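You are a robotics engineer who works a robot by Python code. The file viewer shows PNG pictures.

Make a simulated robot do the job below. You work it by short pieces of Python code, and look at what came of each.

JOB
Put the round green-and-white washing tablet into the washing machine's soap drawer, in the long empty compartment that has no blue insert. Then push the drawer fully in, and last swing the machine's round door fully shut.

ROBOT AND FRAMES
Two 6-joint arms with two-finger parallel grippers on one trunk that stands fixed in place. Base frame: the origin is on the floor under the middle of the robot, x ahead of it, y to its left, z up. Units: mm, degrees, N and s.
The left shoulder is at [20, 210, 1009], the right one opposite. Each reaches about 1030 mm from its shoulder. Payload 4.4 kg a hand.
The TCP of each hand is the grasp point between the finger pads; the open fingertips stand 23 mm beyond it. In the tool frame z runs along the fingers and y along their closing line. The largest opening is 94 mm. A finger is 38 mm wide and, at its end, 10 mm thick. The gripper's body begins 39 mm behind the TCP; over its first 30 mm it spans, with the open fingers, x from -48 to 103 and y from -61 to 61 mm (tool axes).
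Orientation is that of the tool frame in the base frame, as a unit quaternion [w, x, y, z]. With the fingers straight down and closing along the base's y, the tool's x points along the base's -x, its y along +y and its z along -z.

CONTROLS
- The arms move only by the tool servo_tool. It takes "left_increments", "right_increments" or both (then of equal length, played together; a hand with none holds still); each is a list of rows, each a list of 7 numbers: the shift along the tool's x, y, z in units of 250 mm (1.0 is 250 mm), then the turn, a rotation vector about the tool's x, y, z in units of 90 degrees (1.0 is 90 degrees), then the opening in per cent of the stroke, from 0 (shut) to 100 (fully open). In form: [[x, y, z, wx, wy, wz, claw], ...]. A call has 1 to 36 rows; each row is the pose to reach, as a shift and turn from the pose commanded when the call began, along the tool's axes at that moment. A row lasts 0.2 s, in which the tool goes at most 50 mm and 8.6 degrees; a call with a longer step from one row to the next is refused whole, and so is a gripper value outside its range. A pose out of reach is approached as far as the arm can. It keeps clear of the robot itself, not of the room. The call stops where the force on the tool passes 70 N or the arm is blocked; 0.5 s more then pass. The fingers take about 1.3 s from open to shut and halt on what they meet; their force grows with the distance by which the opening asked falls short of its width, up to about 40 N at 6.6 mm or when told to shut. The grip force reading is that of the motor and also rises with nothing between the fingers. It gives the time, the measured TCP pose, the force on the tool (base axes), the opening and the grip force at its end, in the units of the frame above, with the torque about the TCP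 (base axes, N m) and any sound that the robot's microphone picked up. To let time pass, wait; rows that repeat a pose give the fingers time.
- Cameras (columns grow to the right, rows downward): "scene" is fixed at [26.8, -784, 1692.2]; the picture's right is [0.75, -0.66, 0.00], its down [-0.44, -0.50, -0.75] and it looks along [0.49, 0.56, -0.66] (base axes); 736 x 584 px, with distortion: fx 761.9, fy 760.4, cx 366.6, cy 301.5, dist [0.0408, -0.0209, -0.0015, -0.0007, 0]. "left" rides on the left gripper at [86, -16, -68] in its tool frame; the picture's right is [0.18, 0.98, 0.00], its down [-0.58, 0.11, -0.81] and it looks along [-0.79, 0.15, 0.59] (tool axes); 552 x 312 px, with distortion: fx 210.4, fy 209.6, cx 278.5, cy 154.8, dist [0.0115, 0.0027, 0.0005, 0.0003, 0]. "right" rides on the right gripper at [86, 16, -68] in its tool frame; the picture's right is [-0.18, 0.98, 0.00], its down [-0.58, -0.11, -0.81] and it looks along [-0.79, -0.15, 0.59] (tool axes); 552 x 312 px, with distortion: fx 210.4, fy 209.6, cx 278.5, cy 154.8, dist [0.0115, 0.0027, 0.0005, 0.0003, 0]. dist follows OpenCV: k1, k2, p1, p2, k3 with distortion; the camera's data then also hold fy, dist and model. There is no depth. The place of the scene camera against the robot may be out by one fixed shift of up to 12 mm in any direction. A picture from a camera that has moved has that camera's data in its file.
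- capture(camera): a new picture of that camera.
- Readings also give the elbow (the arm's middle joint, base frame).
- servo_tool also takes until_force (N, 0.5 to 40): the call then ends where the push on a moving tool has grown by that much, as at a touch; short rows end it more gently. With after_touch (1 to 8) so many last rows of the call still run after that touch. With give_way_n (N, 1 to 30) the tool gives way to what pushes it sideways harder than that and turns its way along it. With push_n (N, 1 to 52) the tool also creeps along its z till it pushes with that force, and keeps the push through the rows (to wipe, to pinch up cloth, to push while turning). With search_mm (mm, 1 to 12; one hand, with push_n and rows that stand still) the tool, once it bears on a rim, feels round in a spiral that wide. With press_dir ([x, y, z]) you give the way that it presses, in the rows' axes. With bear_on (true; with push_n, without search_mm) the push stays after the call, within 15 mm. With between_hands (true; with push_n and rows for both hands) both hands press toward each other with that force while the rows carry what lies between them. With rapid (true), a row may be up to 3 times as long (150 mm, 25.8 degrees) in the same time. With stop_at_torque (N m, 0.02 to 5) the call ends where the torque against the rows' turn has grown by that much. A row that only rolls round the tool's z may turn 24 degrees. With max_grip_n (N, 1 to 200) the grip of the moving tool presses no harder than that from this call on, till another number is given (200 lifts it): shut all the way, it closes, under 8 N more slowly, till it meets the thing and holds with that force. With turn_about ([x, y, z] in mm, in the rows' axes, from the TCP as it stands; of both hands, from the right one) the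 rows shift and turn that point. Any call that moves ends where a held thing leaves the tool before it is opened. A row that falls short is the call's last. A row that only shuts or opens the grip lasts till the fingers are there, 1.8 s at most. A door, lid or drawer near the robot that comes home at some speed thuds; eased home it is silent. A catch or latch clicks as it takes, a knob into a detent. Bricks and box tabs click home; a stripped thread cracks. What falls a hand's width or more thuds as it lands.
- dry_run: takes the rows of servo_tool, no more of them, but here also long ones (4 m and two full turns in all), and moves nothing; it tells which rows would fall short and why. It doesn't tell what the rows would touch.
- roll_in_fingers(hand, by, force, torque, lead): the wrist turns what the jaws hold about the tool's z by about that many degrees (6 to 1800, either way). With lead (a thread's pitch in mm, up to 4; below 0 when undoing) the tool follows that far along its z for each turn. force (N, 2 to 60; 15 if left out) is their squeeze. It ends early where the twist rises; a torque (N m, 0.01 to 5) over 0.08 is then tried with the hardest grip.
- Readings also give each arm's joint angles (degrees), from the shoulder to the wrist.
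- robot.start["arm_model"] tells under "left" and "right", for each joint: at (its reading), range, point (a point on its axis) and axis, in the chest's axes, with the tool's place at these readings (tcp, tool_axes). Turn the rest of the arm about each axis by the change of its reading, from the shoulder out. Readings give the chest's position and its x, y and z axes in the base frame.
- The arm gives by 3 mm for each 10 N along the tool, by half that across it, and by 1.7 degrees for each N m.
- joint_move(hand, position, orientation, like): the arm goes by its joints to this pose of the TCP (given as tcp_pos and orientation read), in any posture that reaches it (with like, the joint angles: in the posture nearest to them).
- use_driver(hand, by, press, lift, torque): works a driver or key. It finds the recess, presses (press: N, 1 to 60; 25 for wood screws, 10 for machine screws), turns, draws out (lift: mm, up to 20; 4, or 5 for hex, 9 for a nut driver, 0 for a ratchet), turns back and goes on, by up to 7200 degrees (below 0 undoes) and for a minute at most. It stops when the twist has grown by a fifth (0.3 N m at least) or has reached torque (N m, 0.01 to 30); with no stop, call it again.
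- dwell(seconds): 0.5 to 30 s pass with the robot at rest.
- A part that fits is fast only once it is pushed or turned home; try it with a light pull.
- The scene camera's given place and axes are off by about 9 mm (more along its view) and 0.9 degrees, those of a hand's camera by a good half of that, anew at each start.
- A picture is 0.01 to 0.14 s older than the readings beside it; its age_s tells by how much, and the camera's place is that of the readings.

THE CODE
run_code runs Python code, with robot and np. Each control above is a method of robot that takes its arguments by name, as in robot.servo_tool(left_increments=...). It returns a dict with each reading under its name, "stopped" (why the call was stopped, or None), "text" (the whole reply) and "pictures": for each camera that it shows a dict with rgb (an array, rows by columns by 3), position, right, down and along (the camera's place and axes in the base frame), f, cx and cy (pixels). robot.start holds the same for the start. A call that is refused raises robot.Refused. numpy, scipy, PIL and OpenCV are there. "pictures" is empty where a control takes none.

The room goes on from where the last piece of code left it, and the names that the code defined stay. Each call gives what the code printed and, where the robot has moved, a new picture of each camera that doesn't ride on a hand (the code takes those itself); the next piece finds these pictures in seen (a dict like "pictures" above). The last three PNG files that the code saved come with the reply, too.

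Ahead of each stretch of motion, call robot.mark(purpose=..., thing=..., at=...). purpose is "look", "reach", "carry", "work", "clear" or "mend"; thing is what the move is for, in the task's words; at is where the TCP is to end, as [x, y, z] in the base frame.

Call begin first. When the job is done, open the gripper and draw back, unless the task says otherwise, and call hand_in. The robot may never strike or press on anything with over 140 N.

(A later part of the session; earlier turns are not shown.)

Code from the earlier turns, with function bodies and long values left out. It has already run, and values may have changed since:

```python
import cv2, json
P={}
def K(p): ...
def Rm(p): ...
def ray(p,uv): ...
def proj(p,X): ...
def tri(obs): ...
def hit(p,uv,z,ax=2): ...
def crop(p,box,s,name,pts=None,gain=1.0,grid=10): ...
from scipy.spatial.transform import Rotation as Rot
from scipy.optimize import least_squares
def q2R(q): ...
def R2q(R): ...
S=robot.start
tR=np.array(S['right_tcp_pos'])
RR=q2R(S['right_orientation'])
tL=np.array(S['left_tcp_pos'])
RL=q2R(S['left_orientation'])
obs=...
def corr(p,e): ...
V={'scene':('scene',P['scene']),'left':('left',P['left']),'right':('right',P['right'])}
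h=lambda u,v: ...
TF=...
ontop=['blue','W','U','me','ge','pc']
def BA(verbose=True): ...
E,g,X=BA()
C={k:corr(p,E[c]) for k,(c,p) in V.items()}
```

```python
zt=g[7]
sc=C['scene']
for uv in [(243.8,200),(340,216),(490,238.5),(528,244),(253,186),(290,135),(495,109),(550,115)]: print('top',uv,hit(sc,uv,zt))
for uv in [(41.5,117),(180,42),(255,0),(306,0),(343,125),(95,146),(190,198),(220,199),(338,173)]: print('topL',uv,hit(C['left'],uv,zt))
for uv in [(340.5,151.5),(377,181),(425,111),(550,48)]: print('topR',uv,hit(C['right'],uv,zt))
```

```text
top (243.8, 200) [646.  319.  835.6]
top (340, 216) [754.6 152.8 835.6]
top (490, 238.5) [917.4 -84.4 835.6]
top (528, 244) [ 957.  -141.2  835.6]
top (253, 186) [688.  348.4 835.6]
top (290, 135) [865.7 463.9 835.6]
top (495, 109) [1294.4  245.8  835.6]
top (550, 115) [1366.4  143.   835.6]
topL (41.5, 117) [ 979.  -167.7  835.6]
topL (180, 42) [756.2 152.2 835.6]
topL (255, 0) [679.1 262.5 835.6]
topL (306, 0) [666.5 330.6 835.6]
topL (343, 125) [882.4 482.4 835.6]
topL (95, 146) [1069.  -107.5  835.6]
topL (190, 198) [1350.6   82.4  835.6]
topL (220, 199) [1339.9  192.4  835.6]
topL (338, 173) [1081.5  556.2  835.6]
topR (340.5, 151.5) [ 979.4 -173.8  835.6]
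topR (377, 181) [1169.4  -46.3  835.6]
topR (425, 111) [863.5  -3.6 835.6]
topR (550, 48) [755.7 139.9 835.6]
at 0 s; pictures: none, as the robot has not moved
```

```python
th=np.radians(34.3); O=np.array([646.,319,0])
U=np.array([np.sin(th),-np.cos(th),0]); N=np.array([np.cos(th),np.sin(th),0]); Z=np.array([0,0,1.])
M=np.array([U,N,Z])
toM=lambda X:(np.array(X,float)-O)@M.T
toB=lambda m:O+np.array(m,float)@M
def hitM(p,uv,val,ax):
    o,d=ray(p,uv);o=toM(o);d=M@d; return o+d*(val-o[ax])/d[ax]
for k in X: print(k,toM(X[k]))
print('scene cam',toM(sc['position']),'R tcp',toM(tR),'L tcp',toM(tL),'Rsh',toM([20,-210,1009]),'Lsh',toM([20,210,1009]))
for nm,uv in dict(lw_far=(258,215),lw_near=(231.5,259),div_far=(299,222),div_near=(273,266.5),rw_far=(334.5,230),rw_near=(309.8,280),blue1=(288,253.5),blue2=(317.5,258)).items():
    print(nm,[hitM(sc,uv,z,2) for z in (790,800,810)])
for nm,uv in dict(slab_low1=(252,212.5),slab_low2=(335,225.5)).items(): print(nm,hitM(sc,uv,0,1))
for nm,uv in dict(pl=(206,260),pr=(308,276.5),plb=(207.5,256.5),prb=(308,273)).items():
    print(nm,[hitM(sc,uv,z,2) for z in (810,820,830)])
crop(P['left'],(150,0,270,60),10,'a.png',gain=1.5)
crop(P['scene'],(430,0,736,584),2,'b.png',gain=1.2,grid=20)
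crop(P['right'],(0,0,400,312),3,'c.png',gain=1.5,grid=20)
```

```text
tab [506.6  79.7 851.4]
blue [171.2 336.  835.5]
W [191.5 303.2 835.6]
U [221.6 277.6 835.6]
me [352.6 286.4 835.6]
ge [320.3 267.1 835.7]
tfr [596.8   2.  831.8]
start [551.1 -40.1 771.5]
sw [502.2 -41.1 770.3]
knob [297.2 -55.5 782.8]
cap [-523.8  567.9   17.7]
pc [154.1  72.8 835.6]
scene cam [  563.2 -1146.7  1686.2] R tcp [ 451.8 -384.2 1114.4] L tcp [  33.5  -12.3 1111. ] Rsh [  84.2 -815.2 1009. ] Lsh [-262.7 -578.6 1009. ]
lw_far [array([ 17.6,  18.7, 790. ]), array([ 23.7,   5.7, 800. ]), array([ 29.8,  -7.3, 810. ])]
lw_near [array([  20.8, -127.8,  790. ]), array([  26.9, -139.1,  800. ]), array([  32.9, -150.5,  810. ])]
div_far [array([105.5,  16.9, 790. ]), array([110.6,   3.9, 800. ]), array([115.7,  -9.1, 810. ])]
div_near [array([ 104.1, -129. ,  790. ]), array([ 109.2, -140.4,  800. ]), array([ 114.4, -151.8,  810. ])]
rw_far [array([181.9,   9.1, 790. ]), array([186.1,  -3.8, 800. ]), array([190.4, -16.7, 810. ])]
rw_near [array([ 182.6, -148.8,  790. ]), array([ 186.8, -160. ,  800. ]), array([ 191.1, -171.1,  810. ])]
blue1 [array([118.1, -85. , 790. ]), array([123.1, -96.8, 800. ]), array([ 128. , -108.6,  810. ])]
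blue2 [array([176.5, -83.9, 790. ]), array([180.8, -95.7, 800. ]), array([ 185.1, -107.6,  810. ])]
slab_low1 [ 14.1   0.  808.3]
slab_low2 [186.3   0.  808.2]
pl [array([ -11.1, -165.1,  810. ]), array([  -4.6, -176.3,  820. ]), array([   2. , -187.5,  830. ])]
pr [array([ 184.9, -162.7,  810. ]), array([ 189.2, -173.9,  820. ]), array([ 193.5, -185.1,  830. ])]
plb [array([ -12.7, -154.8,  810. ]), array([  -6.1, -166.2,  820. ]), array([   0.4, -177.5,  830. ])]
prb [array([ 181.8, -153.3,  810. ]), array([ 186.2, -164.6,  820. ]), array([ 190.5, -176. ,  830. ])]
at 0 s; pictures: a.png, b.png, c.png
```

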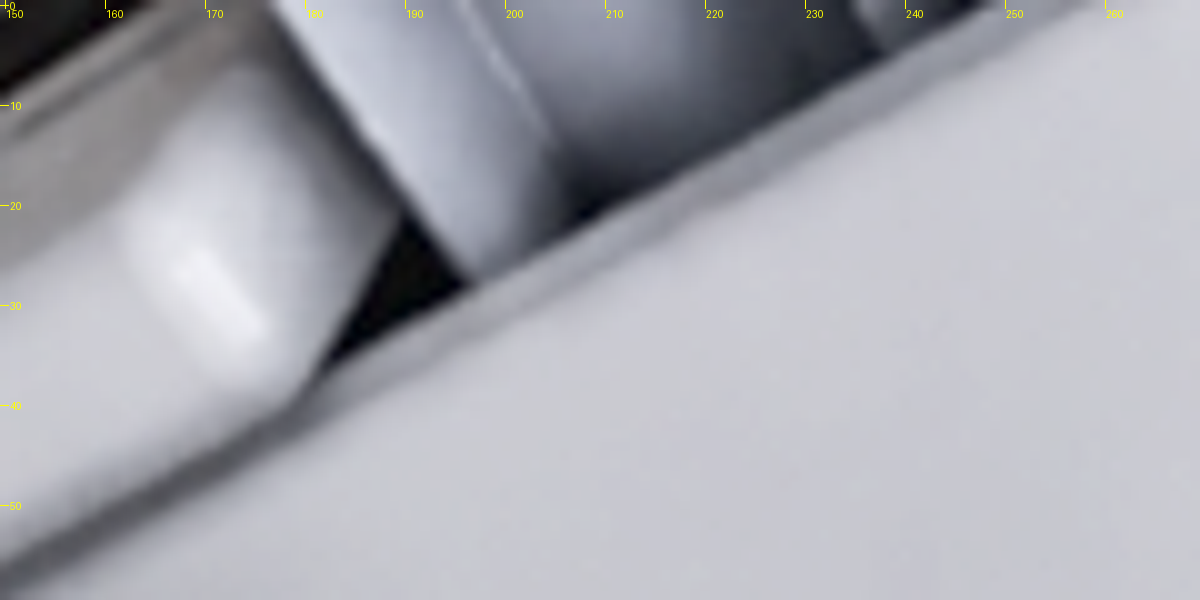

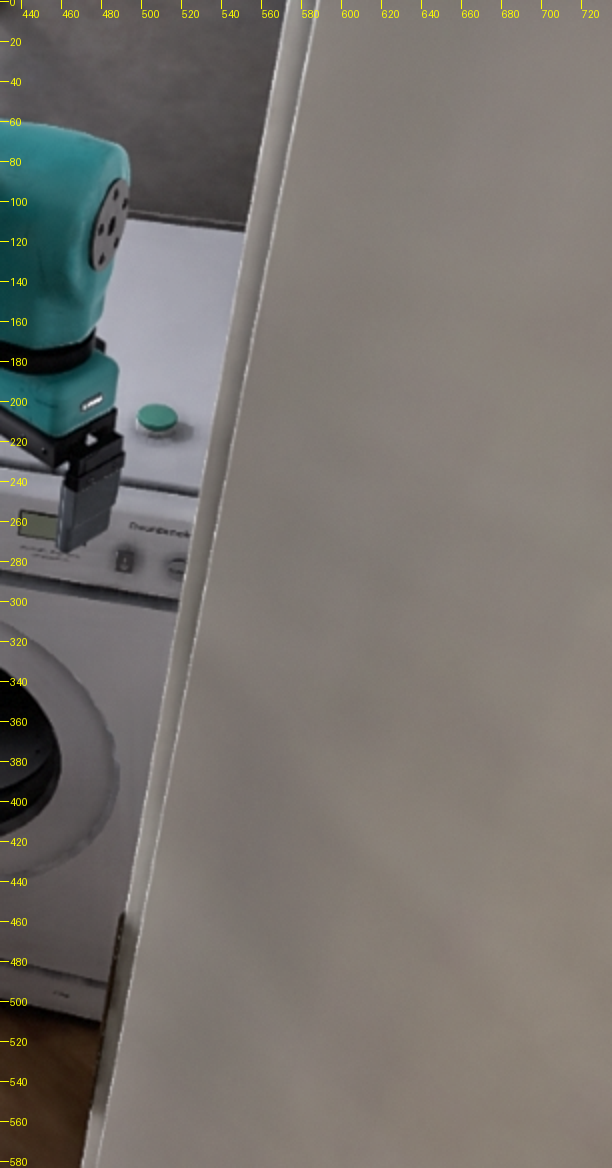

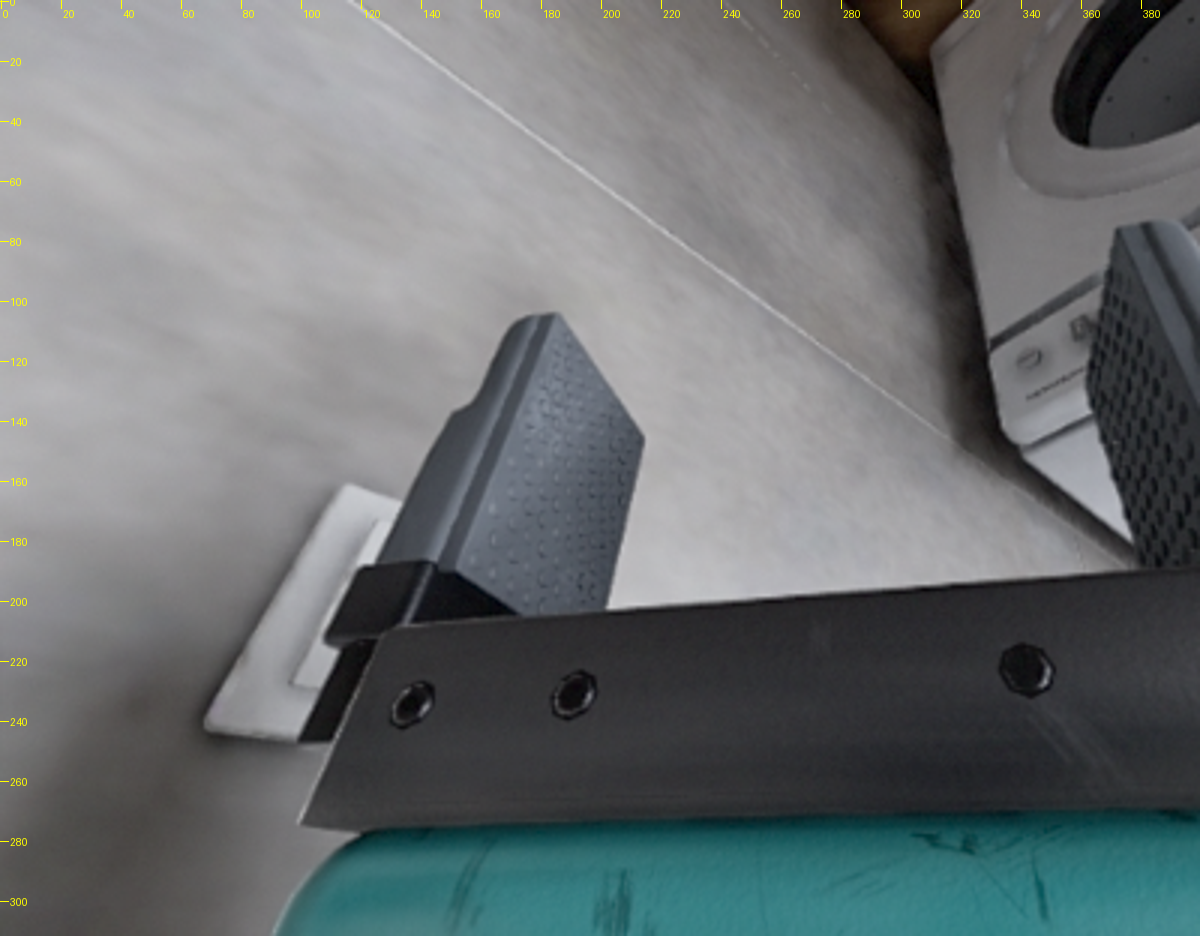

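```python
rc=C['right'];lc=C['left']
for uv in [(282,0),(295,14),(305,25)]: print('wall foot',hitM(rc,uv,0,2))
for u in (620,650):
    print(u,'grout',[hitM(rc,uv,u,0) for uv in [(117,0),(200,62),(320,149)]], [hitM(lc,uv,u,0) for uv in [(0,96),(35,114)]])
    print(u,'switch',[hitM(rc,uv,u,0) for uv in [(115,161),(68,242),(100,247)]])
for uv in [(490,456),(478,552),(470,583),(573,0)]:
    print('leaf',uv,[hitM(sc,uv,z,2) for z in (0,950,1050,1150)])
for uv in [(177,0),(197,28),(195,0),(205,14),(234.5,1),(238,5)]: print('drawerL',uv,[hitM(lc,uv,z,2) for z in (740,750,790,800,810)])
# porthole ring
for uv in [(313,352),(370,313.5),(459.5,382),(405,421),(488.5,388),(410,443),(370,292.5)]: print('port',uv,[hitM(sc,uv,n,1) for n in (0,-20,-40)])
for uv in [(274,463),(345,479),(478,510),(253,310)]: print('foot',uv,[hitM(sc,uv,n,1) for n in (0,-20,-40)])
```

```text
wall foot [ 644.6 -169.1    0. ]
wall foot [639.3 -82.2   0. ]
wall foot [635.7  -8.5   0. ]
620 grout [array([ 620. , -519.9,  847.2]), array([ 620. , -400.6,  849.3]), array([620. , -63.6, 847.1])] [array([620. , -58.8, 820.3]), array([620. ,  -5.5, 819.3])]
620 switch [array([ 620. , -436.2, 1066.6]), array([ 620. , -436.5, 1139.7]), array([ 620. , -416.7, 1140.3])]
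650 grout [array([ 650. , -529.9,  803.3]), array([ 650. , -394.9,  805.6]), array([650. , -13.4, 803.1])] [array([650. , -57.4, 803.2]), array([650. ,  -1.5, 802.2])]
650 switch [array([ 650. , -435.1, 1051.6]), array([ 650. , -435.5, 1134.3]), array([ 650. , -413.1, 1134.9])]
leaf (490, 456) [array([549.2, 151.3,   0. ]), array([ 557.1, -580. ,  950. ]), array([ 557.9, -657. , 1050. ]), array([ 558.7, -733.9, 1150. ])]
leaf (478, 552) [array([ 561.2, -138.9,    0. ]), array([ 562.3, -706.7,  950. ]), array([ 562.4, -766.5, 1050. ]), array([ 562.6, -826.2, 1150. ])]
leaf (470, 583) [array([ 555.2, -222.6,    0. ]), array([ 559.7, -743.2,  950. ]), array([ 560.2, -798. , 1050. ]), array([ 560.6, -852.8, 1150. ])]
leaf (573, 0) [array([ 546.2, 3535. ,    0. ]), array([555.8, 897.4, 950. ]), array([ 556.8,  619.8, 1050. ]), array([ 557.8,  342.1, 1150. ])]
drawerL (177, 0) [array([209.3, -34.8, 740. ]), array([204.4, -36.1, 750. ]), array([184.6, -41. , 790. ]), array([179.7, -42.2, 800. ]), array([174.7, -43.4, 810. ])]
drawerL (197, 28) [array([208.6,  14.1, 740. ]), array([203.6,  11.8, 750. ]), array([184. ,   2.4, 790. ]), array([179.,   0., 800.]), array([174.1,  -2.3, 810. ])]
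drawerL (195, 0) [array([180.7, -22.5, 740. ]), array([176.5, -24. , 750. ]), array([159.3, -30. , 790. ]), array([155. , -31.5, 800. ]), array([150.8, -33.1, 810. ])]
drawerL (205, 14) [array([179. ,   1.4, 740. ]), array([174.8,  -0.6, 750. ]), array([157.8,  -8.9, 790. ]), array([153.5, -10.9, 800. ]), array([149.3, -13. , 810. ])]
drawerL (234.5, 1) [array([118.7,   6. , 740. ]), array([115.9,   3.9, 750. ]), array([104.4,  -4.8, 790. ]), array([101.6,  -6.9, 800. ]), array([ 98.7,  -9.1, 810. ])]
drawerL (238, 5) [array([116.4,  13.5, 740. ]), array([113.6,  11.2, 750. ]), array([102.4,   1.9, 790. ]), array([ 99.6,  -0.5, 800. ]), array([ 96.8,  -2.8, 810. ])]
port (313, 352) [array([120.8,   0. , 439.5]), array([128.5, -20. , 461.2]), array([136.2, -40. , 482.9])]
port (370, 313.5) [array([256.1,   0. , 591. ]), array([261.4, -20. , 610.1]), array([266.8, -40. , 629.2])]
port (459.5, 382) [array([459.7,   0. , 432.6]), array([461.5, -20. , 454.5]), array([463.3, -40. , 476.4])]
port (405, 421) [array([341.4,   0. , 261.5]), array([345.2, -20. , 286.3]), array([349.1, -40. , 311.2])]
port (488.5, 388) [array([523.8,   0. , 431.2]), array([524.5, -20. , 453.1]), array([525.2, -40. , 475. ])]
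port (410, 443) [array([356.2,   0. , 181.9]), array([359.8, -20. , 208.1]), array([363.4, -40. , 234.4])]
port (370, 292.5) [array([256.3,   0. , 650.3]), array([261.6, -20. , 668.3]), array([267. , -40. , 686.4])]
foot (274, 463) [array([-16.6,   0. , -28.4]), array([ -6.5, -20. ,   1.5]), array([  3.6, -40. ,  31.4])]
foot (345, 479) [array([184.9,   0. , -29.6]), array([191.5, -20. ,   0.4]), array([198.1, -40. ,  30.3])]
foot (478, 510) [array([543.1,   0. , -34.9]), array([543.4, -20. ,  -4.9]), array([543.8, -40. ,  25.2])]
foot (253, 310) [array([-14.4,   0. , 538.6]), array([ -4.3, -20. , 558.6]), array([  5.8, -40. , 578.6])]
at 0 s; pictures: none, as the robot has not moved
```

```python
AM=S['arm_model'];CH=np.array([0,0,1008.9])
def fk(hand,q):
    m=AM[hand];R=np.eye(3);t=np.zeros(3);pts=[]
    for i in range(7):
        p=np.array(m['point'][i]);a=np.array(m['axis'][i]);pts.append(R@p+t+CH)
        if np.linalg.norm(a)<.5: continue
        Ri=Rot.from_rotvec(a/np.linalg.norm(a)*np.radians(q[i]-m['at'][i])).as_matrix()
        t=t+R@(p-Ri@p);R=R@Ri
    return R@np.array(m['tcp'])+t+CH,R@np.array(m['tool_axes']).T,pts
IDX=[0,1,3,4,5,6]
def ik(hand,p,R,q0):
    rg=np.array(AM[hand]['range'])[IDX]
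    def full(x): q=np.zeros(7);q[IDX]=x;return q
    def f(x):
        pp,RR_,_=fk(hand,full(x)); return np.concatenate([pp-p,200*Rot.from_matrix(RR_@R.T).as_rotvec()])
    s=least_squares(f,np.clip(np.array(q0,float)[IDX],rg[:,0]+.01,rg[:,1]-.01),bounds=(rg[:,0],rg[:,1]))
    return full(s.x),np.linalg.norm(s.fun)
def ori(az,pitch,roll=0):
    # fingers head toward azimuth az (base), pitch below level; roll 0: camera below/behind, 180: camera on top
    a=np.radians(az);b=np.radians(pitch)
    z=np.array([np.cos(a)*np.cos(b),np.sin(a)*np.cos(b),-np.sin(b)]);y=np.array([-np.sin(a),np.cos(a),0]);x=np.cross(y,z)
    return np.array([x,y,z]).T@Rot.from_euler('z',roll,degrees=True).as_matrix()
tab=X['tab'].copy()
print('dia',np.linalg.norm(hit(sc,(498.2,206.7),851.4)-hit(sc,(518.3,208.5),851.4)))
def grasp_tcp(tab,zt,az,pitch,gap=2.5,back=2):
    R=ori(az,pitch,180); d=np.array([np.cos(np.radians(az)),np.sin(np.radians(az)),0])
    corner=np.array([tab[0],tab[1],zt+gap])+back*d
    return corner-R@np.array([-19,0,23]),R
qR=S['right_joint angles'];qL=S['left_joint angles']
for az in (5,9,14):
  for pitch in (32,35,37,39):
    p,R=grasp_tcp(tab,zt,az,pitch)
    q,e=ik('right',p,R,[-10,70,0,40,-20,20,-160]); print(az,pitch,p,q,round(e,2),round(np.linalg.norm(fk('right',q)[2][5]-fk('right',q)[2][1])))
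for az in (34.3+90,34.3-90):
    R=ori(az,70,180);p=toB([64,-85,780]);q,e=ik('right',p,R,[-30,50,0,70,-20,70,-70 if az<0 else 70]);print(az,q,e,toM(fk('right',q)[2][3]),toM(fk('right',q)[2][5]))
```

```text
dia 37.738345905110776
5 32 [989.9 -55.3 866.4] [  -6.3   79.8    0.    47.  -110.8   12.6  -85. ] 0.0 834
5 35 [991.4 -55.1 866.9] [  -8.4   80.8    0.    44.3  -88.1   14.3 -106.4] 0.0 840
5 37 [992.4 -55.  867.1] [  -9.9   82.2    0.    39.8  -70.5   17.  -123.2] 0.0 844
5 39 [993.4 -54.9 867.3] [ -11.3   84.8    0.    31.8  -53.5   22.  -140. ] 0.0 849
9 32 [990.  -55.8 866.4] [  -5.4   79.5    0.    47.1 -112.8    8.5  -85.7] 0.0 833
9 35 [991.4 -55.5 866.9] [  -8.2   80.4    0.    44.4  -81.9   11.1 -114.9] 0.0 840
9 37 [992.4 -55.4 867.1] [ -10.2   82.3    0.    38.3  -58.8   15.4 -137.2] 0.0 844
9 39 [993.4 -55.2 867.3] [ -11.4   85.5    0.    28.5  -41.7   22.1 -154.1] 0.0 849
14 32 [990.1 -56.4 866.4] [  -4.6   79.4    0.    46.6 -112.9    3.4  -88.8] 0.0 834
14 35 [991.5 -56.  866.9] [  -9.7   81.3    0.    39.7  -51.    10.7 -147.8] 0.0 840
14 37 [992.5 -55.8 867.1] [ -10.9   84.     0.    30.8  -33.6   18.  -165. ] 0.0 845
14 39 [993.5 -55.6 867.3] [ -11.3   86.9    0.    22.5  -26.8   24.6 -172. ] 1.13 848
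124.3 [-33.7  73.8   0.   70.4   4.7  47.   87.9] 2.960210779590984e-11 [ 127.1 -381.1 1182.5] [124.5 -85.  946.3]
-55.7 [-41.5  75.7   0.   79.7 -45.9  52.2 -47.1] 4.1854471638088445e-13 [  62.9 -380.6 1185.5] [  3.5 -85.  946.3]
at 0 s; pictures: none, as the robot has not moved
```

```python
from scipy.interpolate import PchipInterpolator
def gen(keys,n=None,mm=42,deg=7.5,ease=True):
    # keys: list of (s, pos(base), az, pitch, roll, claw)
    s=np.array([k[0] for k in keys],float);Y=np.array([[*k[1],*k[2:]] for k in keys],float)
    f=PchipInterpolator(s,Y)
    ss=np.linspace(s[0],s[-1],400);YY=f(ss);Rs=[ori(*y[3:6]) for y in YY]
    c=[0]
    for i in range(1,400):
        c.append(c[-1]+1e-6+max(np.linalg.norm(YY[i,:3]-YY[i-1,:3])/mm,np.degrees(Rot.from_matrix(Rs[i-1].T@Rs[i]).magnitude())/deg))
    c=np.array(c)
    if n is None: n=int(np.ceil(c[-1]+(2 if ease else 0)))
    w=np.ones(n)
    if ease and n>=4: w[0]=w[-1]=.33;w[1]=w[-2]=.67
    t=np.cumsum(w)/w.sum()*c[-1]
    return [(y[:3],ori(*y[3:6]),float(np.clip(y[6],0,100))) for y in f(np.interp(t,c,ss))]
def rows(cur,path):
    p0,R0=cur
    return [[*(R0.T@(p-p0)/250),*(np.degrees(Rot.from_matrix(R0.T@R).as_rotvec())/90),c] for p,R,c in path]
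def sim(hand,path,q,every=1):
    for i,(p,R,c) in enumerate(path):
        q,e=ik(hand,p,R,q);pts=fk(hand,q)[2]
        if i%every==0 or i==len(path)-1: print(i,np.round(toM(p)),np.round(q[IDX]),round(e,1),'elb',np.round(toM(pts[3])),'wr',np.round(toM(pts[5])),'cam',np.round(toM(p+R@[100,16,-68])))
    return q
pg,Rg=grasp_tcp(tab,zt,5,36)
pre=pg+np.array([-45,-4,55])
path1=gen([(0,tR,0,90,0,100),(.5,toB([435,-200,1040]),3,66,-95,85),(1,pre,5,40,-180,70)])
q=sim('right',path1,qR,2)
print();q=sim('right',gen([(0,pre,5,40,-180,70),(1,pg,5,36,-180,70)]),q)
print();q=sim('right',gen([(0,pg,5,36,-180,0),(.15,pg+[-40,0,40],3,42,-180,0),(.6,toB([250,-70,910]),-30,62,-180,0),(1,toB([70,-85,860]),-55.7,75,-180,0),(1.2,toB([70,-85,780]),-55.7,75,-180,0)]),q,2)
print('push');
for az,pitch in [(34,40),(20,40),(10,40),(0,40),(10,50),(0,50)]:
    for n in (-220,-65):
        qq,e=ik('right',toB([97,n,800]),ori(az,pitch,180),q);print(az,pitch,n,qq,round(e,1))
print('door')
for m,az,pitch in [((120,-420,600),-30,45),((300,-300,600),-5,45),((440,-100,600),15,45),((440,-100,600),25,40)]:
    qq,e=ik('right',toB(m),ori(az,pitch,180),q);print(m,qq,round(e,1),toM(fk('right',qq)[2][3]))
for m in [(-200,-170,1110),(-180,-100,1110),(-170,-220,1110)]:
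    c=dict(lc);c['position']=lc['position']+toB(m)-tL
    print(m,toB(m),proj(c,[toB(x) for x in [(22,0,795),(105,0,795),(0,-180,828),(190,-180,828),(64,-85,740),(150,-260,690)]]).tolist(), toM(fk('left',ik('left',toB(m),RL,qL)[0])[2][3]))
```

```text
0 [ 451. -381. 1113.] [-11.  22. 100. -22.  64.  19.] 0.0 elb [ 288. -704. 1417.] wr [ 450. -382. 1290.] cam [ 384. -458. 1180.]
2 [ 446. -361. 1107.] [-12.  23. 100. -23.  60.   9.] 0.0 elb [ 287. -695. 1415.] wr [ 440. -370. 1283.] cam [ 395. -453. 1169.]
4 [ 441. -337. 1098.] [-13.  24. 100. -25.  56.  -2.] 0.0 elb [ 286. -681. 1411.] wr [ 430. -354. 1273.] cam [ 411. -441. 1154.]
6 [ 437. -311. 1088.] [-14.  26. 100. -28.  52. -14.] 0.0 elb [ 286. -666. 1405.] wr [ 421. -337. 1262.] cam [ 431. -422. 1140.]
8 [ 435. -284. 1077.] [-14.  29. 100. -31.  47. -25.] 0.0 elb [ 287. -649. 1398.] wr [ 413. -319. 1249.] cam [ 452. -394. 1126.]
10 [ 434. -256. 1065.] [-15.  31.  99. -34.  43. -36.] 0.0 elb [ 287. -630. 1389.] wr [ 406. -300. 1234.] cam [ 472. -360. 1115.]
12 [ 434. -226. 1052.] [-15.  34.  98. -39.  38. -46.] 0.0 elb [ 289. -610. 1378.] wr [ 401. -280. 1217.] cam [ 491. -320. 1105.]
14 [ 435. -195. 1038.] [-15.  37.  96. -44.  34. -55.] 0.0 elb [ 291. -589. 1364.] wr [ 397. -258. 1199.] cam [ 505. -275. 1098.]
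16 [ 438. -163. 1023.] [-15.  40.  94. -51.  30. -63.] 0.0 elb [ 294. -567. 1347.] wr [ 395. -235. 1178.] cam [ 516. -226. 1092.]
18 [ 443. -127. 1006.] [-14.  44.  92. -59.  26. -70.] 0.0 elb [ 299. -543. 1325.] wr [ 395. -209. 1155.] cam [ 522. -174. 1087.]
20 [450. -90. 987.] [-13.  49.  88. -69.  23. -76.] 0.0 elb [ 305. -517. 1297.] wr [ 397. -181. 1129.] cam [ 523. -120. 1080.]
22 [459. -50. 967.] [-12.  54.  82. -78.  20. -82.] 0.0 elb [ 310. -491. 1262.] wr [ 401. -151. 1101.] cam [ 519.  -66. 1072.]
24 [469.  -8. 945.] [-11.  61.  74. -86.  18. -90.] 0.0 elb [ 314. -463. 1218.] wr [ 407. -118. 1070.] cam [ 512.  -13. 1060.]
26 [480.  28. 926.] [ -10.   67.   64.  -89.   17. -100.] 0.0 elb [ 312. -438. 1172.] wr [ 414.  -89. 1042.] cam [ 504.   30. 1046.]
27 [482.  36. 922.] [ -10.   68.   62.  -89.   17. -103.] 0.0 elb [ 310. -433. 1162.] wr [ 416.  -83. 1036.] cam [ 502.   38. 1042.]

0 [486.  42. 913.] [ -10.   70.   60.  -89.   16. -103.] 0.0 elb [ 310. -428. 1148.] wr [ 419.  -77. 1025.] cam [ 505.   44. 1033.]
1 [493.  55. 894.] [  -9.   74.   54.  -89.   16. -105.] 0.0 elb [ 308. -417. 1118.] wr [ 425.  -66. 1003.] cam [ 511.   54. 1015.]
2 [500.  68. 876.] [  -9.   79.   47.  -84.   15. -110.] 0.0 elb [ 301. -406. 1083.] wr [431. -55. 982.] cam [517.  65. 997.]
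3 [504.  75. 867.] [  -9.   81.   42.  -79.   15. -115.] 0.0 elb [ 295. -399. 1062.] wr [434. -50. 971.] cam [520.  70. 988.]

0 [500.  69. 878.] [ -10.   79.   46.  -79.   16. -114.] 0.0 elb [ 297. -403. 1082.] wr [431. -54. 985.] cam [517.  67. 999.]
2 [467.  27. 908.] [ -12.   69.   63.  -82.   22. -106.] 0.0 elb [ 299. -428. 1166.] wr [ 398.  -79. 1031.] cam [ 492.   36. 1027.]
4 [400. -14. 909.] [-16.  63.  77. -83.  31. -91.] 0.0 elb [ 273. -440. 1218.] wr [ 325.  -97. 1046.] cam [ 435.    1. 1025.]
6 [327. -45. 910.] [-23.  60.  84. -76.  40. -81.] 0.0 elb [ 234. -440. 1248.] wr [ 249. -104. 1057.] cam [ 373.  -30. 1022.]
8 [252. -69. 910.] [-29.  60.  87. -64.  47. -74.] 0.0 elb [ 188. -436. 1266.] wr [ 177. -106. 1066.] cam [ 310.  -59. 1017.]
10 [175. -81. 903.] [-36.  62.  85. -51.  52. -67.] 0.0 elb [ 139. -426. 1266.] wr [ 110.  -98. 1067.] cam [ 243.  -79. 1004.]
12 [ 99. -85. 883.] [-41.  66.  81. -40.  55. -60.] 0.0 elb [  92. -414. 1252.] wr [  47.  -88. 1053.] cam [175. -95. 977.]
14 [ 70. -85. 819.] [-41.  72.  80. -39.  52. -54.] 0.0 elb [  75. -393. 1214.] wr [ 24. -85. 990.] cam [ 149. -101.  911.]
16 [ 70. -85. 780.] [-40.  75.  80. -41.  49. -52.] 0.0 elb [  74. -382. 1190.] wr [ 24. -85. 951.] cam [ 149. -101.  872.]
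push
34 40 -220 [ -22.4   59.5    0.   127.  -164.    47.1  -31.5] 27.4
34 40 -65 [ -23.2   67.1    0.   100.1 -164.    28.4  -34.1] 10.3
20 40 -220 [ -22.8   61.     0.   128.3 -161.8   54.9  -22.6] 0.0
20 40 -65 [ -25.8   67.9    0.   102.4 -151.4   37.4  -33. ] 0.0
10 40 -220 [ -26.4   61.7    0.   128.8 -150.4   58.4  -19.6] 0.0
10 40 -65 [ -28.8   68.8    0.   102.6 -138.8   42.8  -33.8] 0.0
0 40 -220 [ -30.1   62.5    0.   128.2 -138.7   60.6  -16.6] 0.0
0 40 -65 [ -31.8   70.     0.   101.6 -126.7   47.5  -34. ] 0.0
10 50 -220 [ -27.1   59.2    0.   127.3 -143.3   45.8  -25.2] 0.0
10 50 -65 [ -30.    67.6    0.   101.2 -124.6   33.4  -45.4] 0.0
0 50 -220 [ -30.2   59.9    0.   126.9 -132.6   48.4  -22.3] 0.0
0 50 -65 [ -32.6   68.6    0.   100.  -113.8   38.3  -44.7] 0.0
door
(120, -420, 600) [ -21.5   88.     0.   137.  -130.1   82.5   19.4] 0.0 [ 189.4 -359.  1044.4]
(300, -300, 600) [   6.    77.2    0.   119.  -164.    65.6  -22. ] 5.5 [ 400.2 -470.9 1052.2]
(440, -100, 600) [   6.3   82.1    0.    73.7 -164.    18.1  -44.3] 19.6 [ 393.2 -461.9 1013.3]
(440, -100, 600) [   6.3   82.3    0.    71.7 -164.    13.7  -51.6] 48.6 [ 392.5 -461.3 1012.2]
(-200, -170, 1110) [ 392.9  388.4 1110. ] [[218.20097665432903, 108.39950797871956], [190.37890679288603, 118.85956737055986], [155.37990900831534, 37.01954752824511], [79.88307685207033, 79.53884153281425], [183.6593191876745, 71.13749114393016], [85.99385621046795, -5.738905812711039]] [-380.4 -465.7 1448.9]
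(-180, -100, 1110) [ 462.   411.3 1110. ] [[205.24814115657998, 81.35143674645587], [174.6143457911115, 94.68950194565622], [120.27952277174415, -22.492656902171404], [36.966551303696775, 38.30774405081007], [165.13917088949634, 37.54251471010899], [43.95223481425887, -62.49193062444368]] [-344.9 -409.7 1438.9]
(-170, -220, 1110) [ 368.5  335.5 1110. ] [[240.7061252954322, 118.93097671669858], [213.2160712519282, 128.36056220678802], [193.03889982855392, 57.979240567230306], [117.60145895091583, 94.75566290763332], [208.89405846882582, 84.12777895008776], [122.83510796573404, 15.194269677598044]] [-392.5 -484.8 1450. ]
at 0 s; pictures: none, as the robot has not moved
```

```python
def door_frame(phi,uh,nh):
    a=np.radians(phi); e=np.array([np.cos(a),-np.sin(a),0]); o=np.array([-np.sin(a),-np.cos(a),0]); return np.array([uh,nh,0]),e,o
def door_pts(phi,uh,nh,zc,Ro,th_=50,w=70,off=0,uc=298):
    H,e,o=door_frame(phi,uh,nh); t=np.linspace(0,2*np.pi,72,endpoint=False)[:,None]; s=np.linspace(0,2*np.pi,16,endpoint=False)[None]
    se=lambda x:np.sign(x)*abs(x)**.7
    r=Ro-w/2+w/2*se(np.cos(s)); d=off+th_/2*se(np.sin(s))+0*t
    a=(uc-uh)+r*np.cos(t); z=zc+r*np.sin(t)
    return (H+a[...,None]*e+d[...,None]*o+z[...,None]*Z).reshape(-1,3)
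sil=np.array([(286,323),(325,553),(271,335),(270,350),(275,390),(284,440),(293,487),(296,331),(308,366),(321,425),(330,480),(336,535),(333,549),(313,548)],float)
def f(x):
    uv=proj(sc,toB(door_pts(x[0],x[1],x[2],x[3],x[4],x[5])))
    hull=cv2.convexHull(uv.astype(np.float32))
    return np.array([cv2.pointPolygonTest(hull,tuple(p),True) for p in sil]+[(x[1]-70)/15,(x[2]+55)/10,(x[3]-463)/8,(x[4]-230)/8])
s=least_squares(f,[65,70,-55,463,230,50],diff_step=1e-3);print(s.x,s.fun)
dp=s.x
crop(P['scene'],(240,290,530,570),3,'a.png',pts=proj(sc,toB(door_pts(*dp)))[::3],gain=1.4)
H,e,o=door_frame(*dp[:3])
def hitplane(p,uv,pt,nrm):
    oo,d=ray(p,uv);oo=toM(oo);d=M@d;return oo+d*((pt-oo)@nrm)/(d@nrm)
for uv in [(307,504),(311,540),(293,517),(298,541)]:
    for a in (420,440):
        x=hitplane(sc,uv,H+a*e,e);print(uv,a,x,(x-H)@o)
```

```text
[ 60.1  62.7 -51.1 467.5 229.3  48.3] [-0.1  0.   1.  -0.5 -0.7 -0.4 -0.9 -0.7 -0.4  0.3  1.   0.2 -0.6  1.3
 -0.5  0.4  0.6 -0.1]
(307, 504) 420 [ 252.3 -426.5  506.5] 22.80533038255345
(307, 504) 440 [ 260.3 -445.   536.8] 25.099795022937624
(311, 540) 420 [ 252.9 -426.2  386.7] 22.059938966019992
(311, 540) 440 [ 260.9 -444.7  420. ] 24.373533746155175
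(293, 517) 420 [ 228.4 -440.2  476.2] 50.31473045855277
(293, 517) 440 [ 237.  -458.4  507.3] 51.903178560176144
(298, 541) 420 [ 231.7 -438.4  394. ] 46.55011254098294
(298, 541) 440 [ 240.2 -456.5  427.1] 48.23517788996812
at 0 s; pictures: a.png
```

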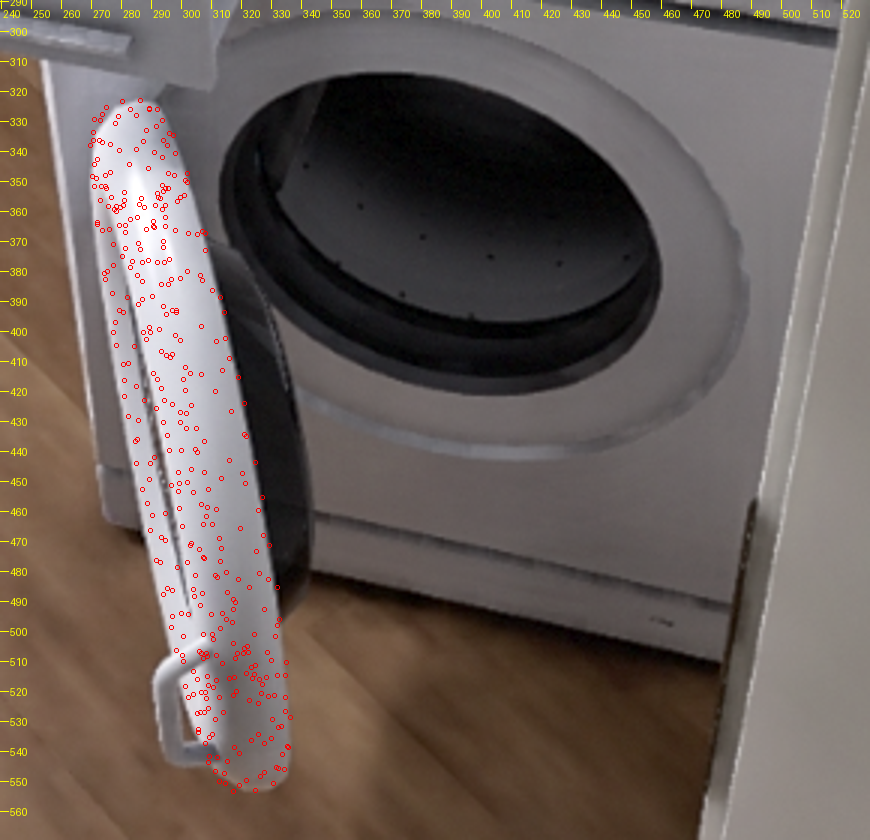

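```python
def camat(hand,p,R):
    c0=C[hand];t0,R0=(tL,RL) if hand=='left' else (tR,RR)
    c=dict(c0);T=R@R0.T;c['position']=p+T@(c0['position']-t0)
    for k in('right','down','along'):c[k]=T@c0[k]
    return c
def seg(a,b,n=15): return list(np.linspace(a,b,n))
dr=seg((22,0,795),(22,-170,795))+seg((105,0,795),(105,-170,795))+seg((184,0,795),(184,-170,795))+seg((0,-180,828),(190,-180,828))+seg((0,-180,735),(190,-180,735))
t=np.linspace(0,2*np.pi,50);ring=list(H+(235+229*np.cos(t))[:,None]*e+(467+229*np.sin(t))[:,None]*Z)
for nm,m,az in [('a',(-190,-240,1020),-35),('b',(-170,-270,1020),-25)]:
    c=camat('left',toB(m),ori(az,90));crop(P['left'],(0,0,552,312),2,nm+'.png',pts=proj(c,toB(dr+ring)),grid=50)
    qs,er=ik('left',toB(m),ori(az,90),qL);print(m,qs,er,toM(fk('left',qs)[2][3]),toB(m))
q=np.array([30,80,0,100,0,-30,0.])
for phi in (66,60,45,30,15,0):
    H_,e_,o_=door_frame(phi,dp[1],dp[2]);R=ori(34.3-(22+phi*38/60),35)
    p=toB(H_+373*e_+25*o_+605*Z)-R@[-19,0,23]
    q,er=ik('left',p,R,q);print(phi,toM(p),q,round(er,1),toM(fk('left',q)[2][3]),toM(fk('left',q)[2][5]))
```

```text
(-190, -240, 1020) [ -0.4  -1.    0.  143.4 -30.8  42.  -10.7] 1.182488959224746e-13 [-376.1 -461.  1448.8] [ 340.7  340.7 1020. ]
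(-170, -270, 1020) [ -6.3  -1.8   0.  146.7 -30.8  41.7   5.7] 1.5148902229391724e-11 [-378.4 -468.4 1450.1] [ 327.2  307.3 1020. ]
66 [ 164.9 -415.1  602.6] [-31.7  91.    0.  128.5  12.7 -85.6 -12.9] 0.0 [ 165.8 -390.2 1046.9] [  34.8 -479.1  704.1]
60 [ 201.8 -401.5  602.6] [-33.5  89.6   0.  122.5  17.4 -78.9 -12.1] 0.0 [ 168.5 -400.5 1062.2] [  76.2 -474.   704.1]
45 [ 285.9 -351.4  602.6] [-33.6  87.7   0.  106.2  27.9 -63.9 -16.5] 0.0 [ 165.3 -397.9 1076.9] [ 174.  -443.7  704.1]
30 [ 353.7 -281.6  602.6] [-30.4  88.4   0.   87.9  39.6 -52.3 -27.4] 0.0 [ 157.3 -376.1 1064.2] [ 258.6 -391.1  704.1]
15 [ 401.  -197.1  602.6] [-25.6  91.2   0.   67.8  54.2 -44.1 -43.7] 0.0 [ 145.7 -347.8 1029.9] [ 325.3 -320.8  704.1]
0 [ 424.6 -103.6  602.6] [-19.8  96.5   0.   45.   72.2 -39.8 -65. ] 0.0 [ 128.7 -321.6  974.3] [ 370.4 -238.1  704.1]
at 0 s; pictures: a.png, b.png
```

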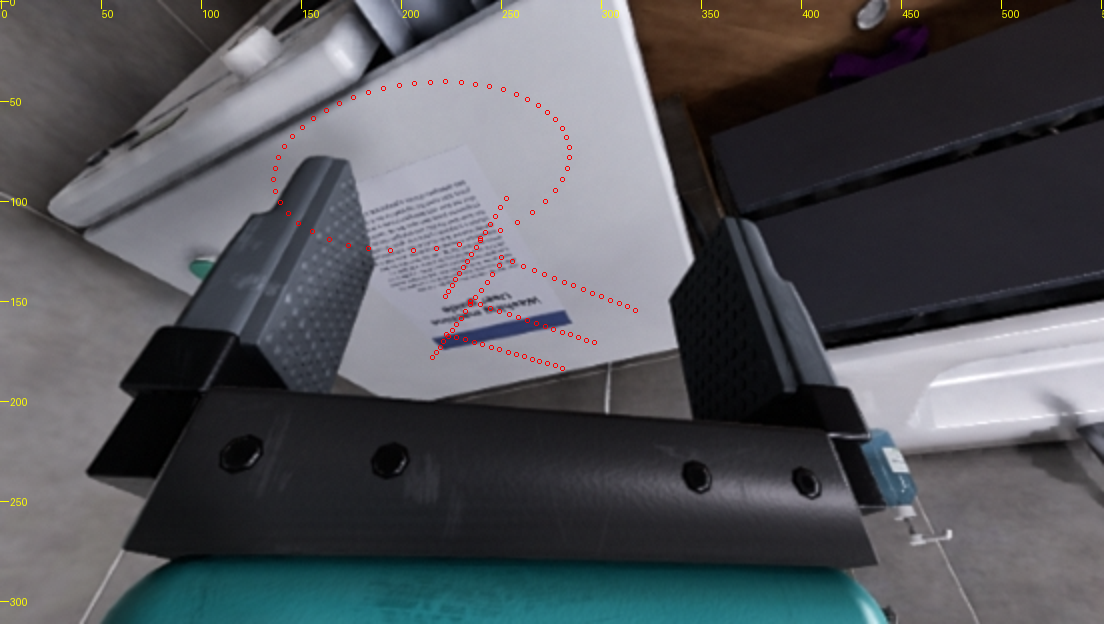

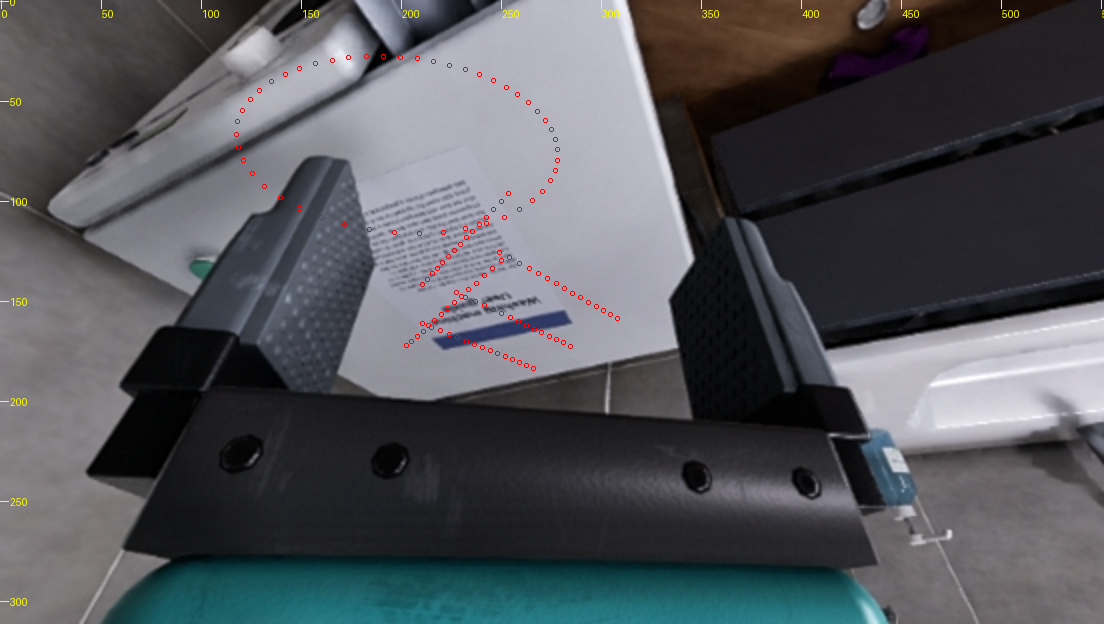

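```python
last=S
def cur(hand): return np.array(last[hand+'_tcp_pos'],float),q2R(last[hand+'_orientation'])
def show(r,hands=('left','right')):
    print('t',r['t'],'stopped',r['stopped'])
    for hd in hands:
        print(hd,'M',toM(r[hd+'_tcp_pos']),'B',r[hd+'_tcp_pos'],'F(M)',M@np.array(r[hd+'_contact_force']),'w',r[hd+'_width'],'g',r[hd+'_grip_force'],r[hd+'_joint angles'])
    for l in r['text'].split('\n'):
        if not l.startswith(('left_','right_','chest','t:')): print('  >',l)
def go(left=None,right=None,dry=False,**kw):
    global last
    a={}
    if left is not None:a['left_increments']=rows(cur('left'),left)
    if right is not None:a['right_increments']=rows(cur('right'),right)
    if dry:
        r=robot.dry_run(**a);print(r['text']);return r
    last=robot.servo_tool(**a,**kw);show(last,[k.split('_')[0] for k in a]);return last
def snap(c):
    p=robot.capture(camera=c)['pictures'][c];return p
path1=gen([(0,tR,0,90,0,100),(.5,toB([435,-200,1040]),3,66,-95,85),(1,pre,5,40,-180,72)])
Ls=toB([-180,-215,1010])
pl=gen([(0,tL,0,90,0,100),(1,Ls,-35,90,0,100)],n=len(path1))
r=go(left=pl,right=path1,dry=True)
```

```text
right hand would fall short: row 27 (row 27: the arm is stretched; short by 15.0 mm and 276.0 degrees; another posture of the arm reaches the last pose)
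at 0 s; pictures: scene
```

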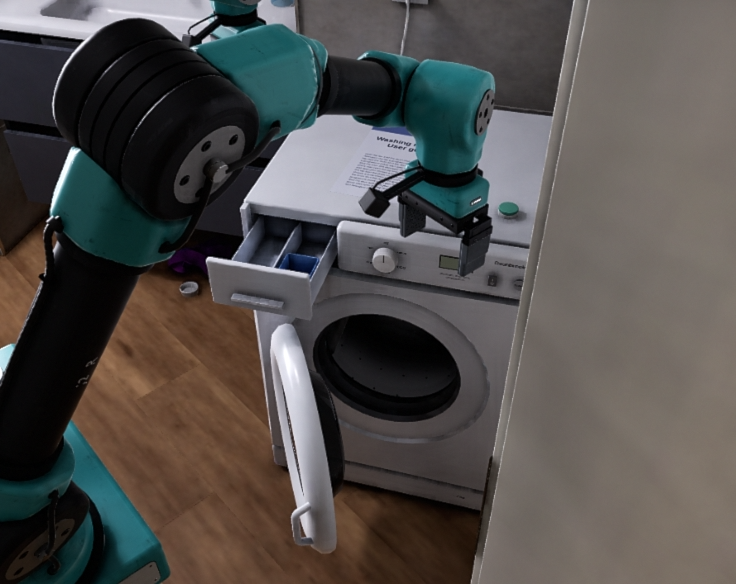

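```python
def rows(cur,path):
    p0,R0=cur;out=[];prev=np.zeros(3)
    for p,R,c in path:
        v=np.degrees(Rot.from_matrix(R0.T@R).as_rotvec());n=np.linalg.norm(v)
        if n>90:
            v2=v*(n-360)/n
            if np.linalg.norm(v2-prev)<np.linalg.norm(v-prev): v=v2
        prev=v;out.append([float(x) for x in (*(R0.T@(p-p0)/250),*(v/90),c)])
    return out
print(np.round(rows(cur('right'),path1)[-3:],3).tolist())
r=go(left=pl,right=path1,dry=True)
r=go(right=path1+gen([(0,pre,5,40,-180,70),(1,pg,5,36,-180,70)]),dry=True)
```

```text
[[-1.366, 0.817, 0.724, 0.796, -0.08, -1.811, 73.037], [-1.425, 0.836, 0.755, 0.843, -0.051, -1.843, 72.342], [-1.455, 0.845, 0.771, 0.867, -0.036, -1.858, 72.0]]
every row is in reach
every row is in reach
at 0 s; pictures: scene
```

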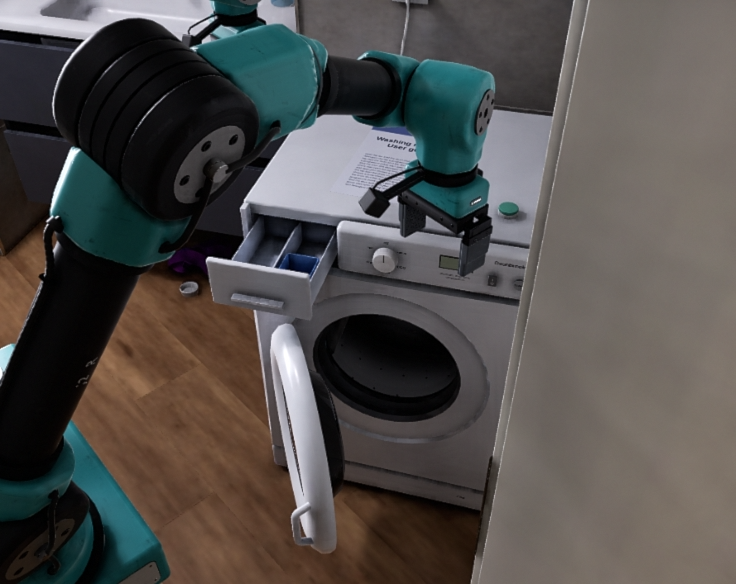

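```python
def steps(hand,path):
    a=np.vstack([np.zeros(7),rows(cur(hand),path)]);d=np.diff(a,axis=0)
    return len(path),round(np.linalg.norm(d[:,:3],axis=1).max()*250,1),round(np.linalg.norm(d[:,3:6],axis=1).max()*90,2)
print(steps('right',path1))
if steps('right',path1)[2]>8.4:
    path1=gen([(0,tR,0,90,0,100),(.5,toB([435,-200,1040]),3,66,-95,85),(1,pre,5,40,-180,72)],n=32)
    pl=gen([(0,tL,0,90,0,100),(1,Ls,-35,90,0,100)],n=32);print(steps('right',path1))
robot.mark(purpose='reach',thing='round green-and-white washing tablet',at=[float(x) for x in pg])
r=go(left=pl,right=path1)
P1={c:snap(c) for c in ('scene','left','right')};S1=last
crop(P1['right'],(0,0,552,312),3,'a.png',pts=proj(corr(P1['right'],E['right']),[tab]),grid=20)
crop(P1['left'],(0,0,552,312),3,'b.png',pts=proj(corr(P1['left'],E['left']),toB(dr+ring)),grid=20)
crop(P1['scene'],(420,100,560,240),7,'c.png',gain=1.5)
```

```text
(28, np.float64(25.3), np.float64(8.35))
t 6.1 stopped None
left M [-179.9 -214.6 1010.3] B [367.3, 346.7, 1010.3] F(M) [ 0.3 -0.1  0.8] w 93.8 g 0.1 [1.4, 3.0, 0.0, 140.3, -31.5, 40.8, -11.7]
right M [482.4  35.4 923.1] B [947.1, -59.6, 923.1] F(M) [-0.1  0.9  1. ] w 66.9 g 0.1 [-10.2, 68.5, 0.0, 61.8, -87.3, 16.9, -104.6]
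  > left joints allow a turn about the tool's z of: [160.0, -180.0]
  > right joints allow a turn about the tool's z of: [270.0, -70.0]
at 6 s; pictures: scene, a.png, b.png, c.png
```

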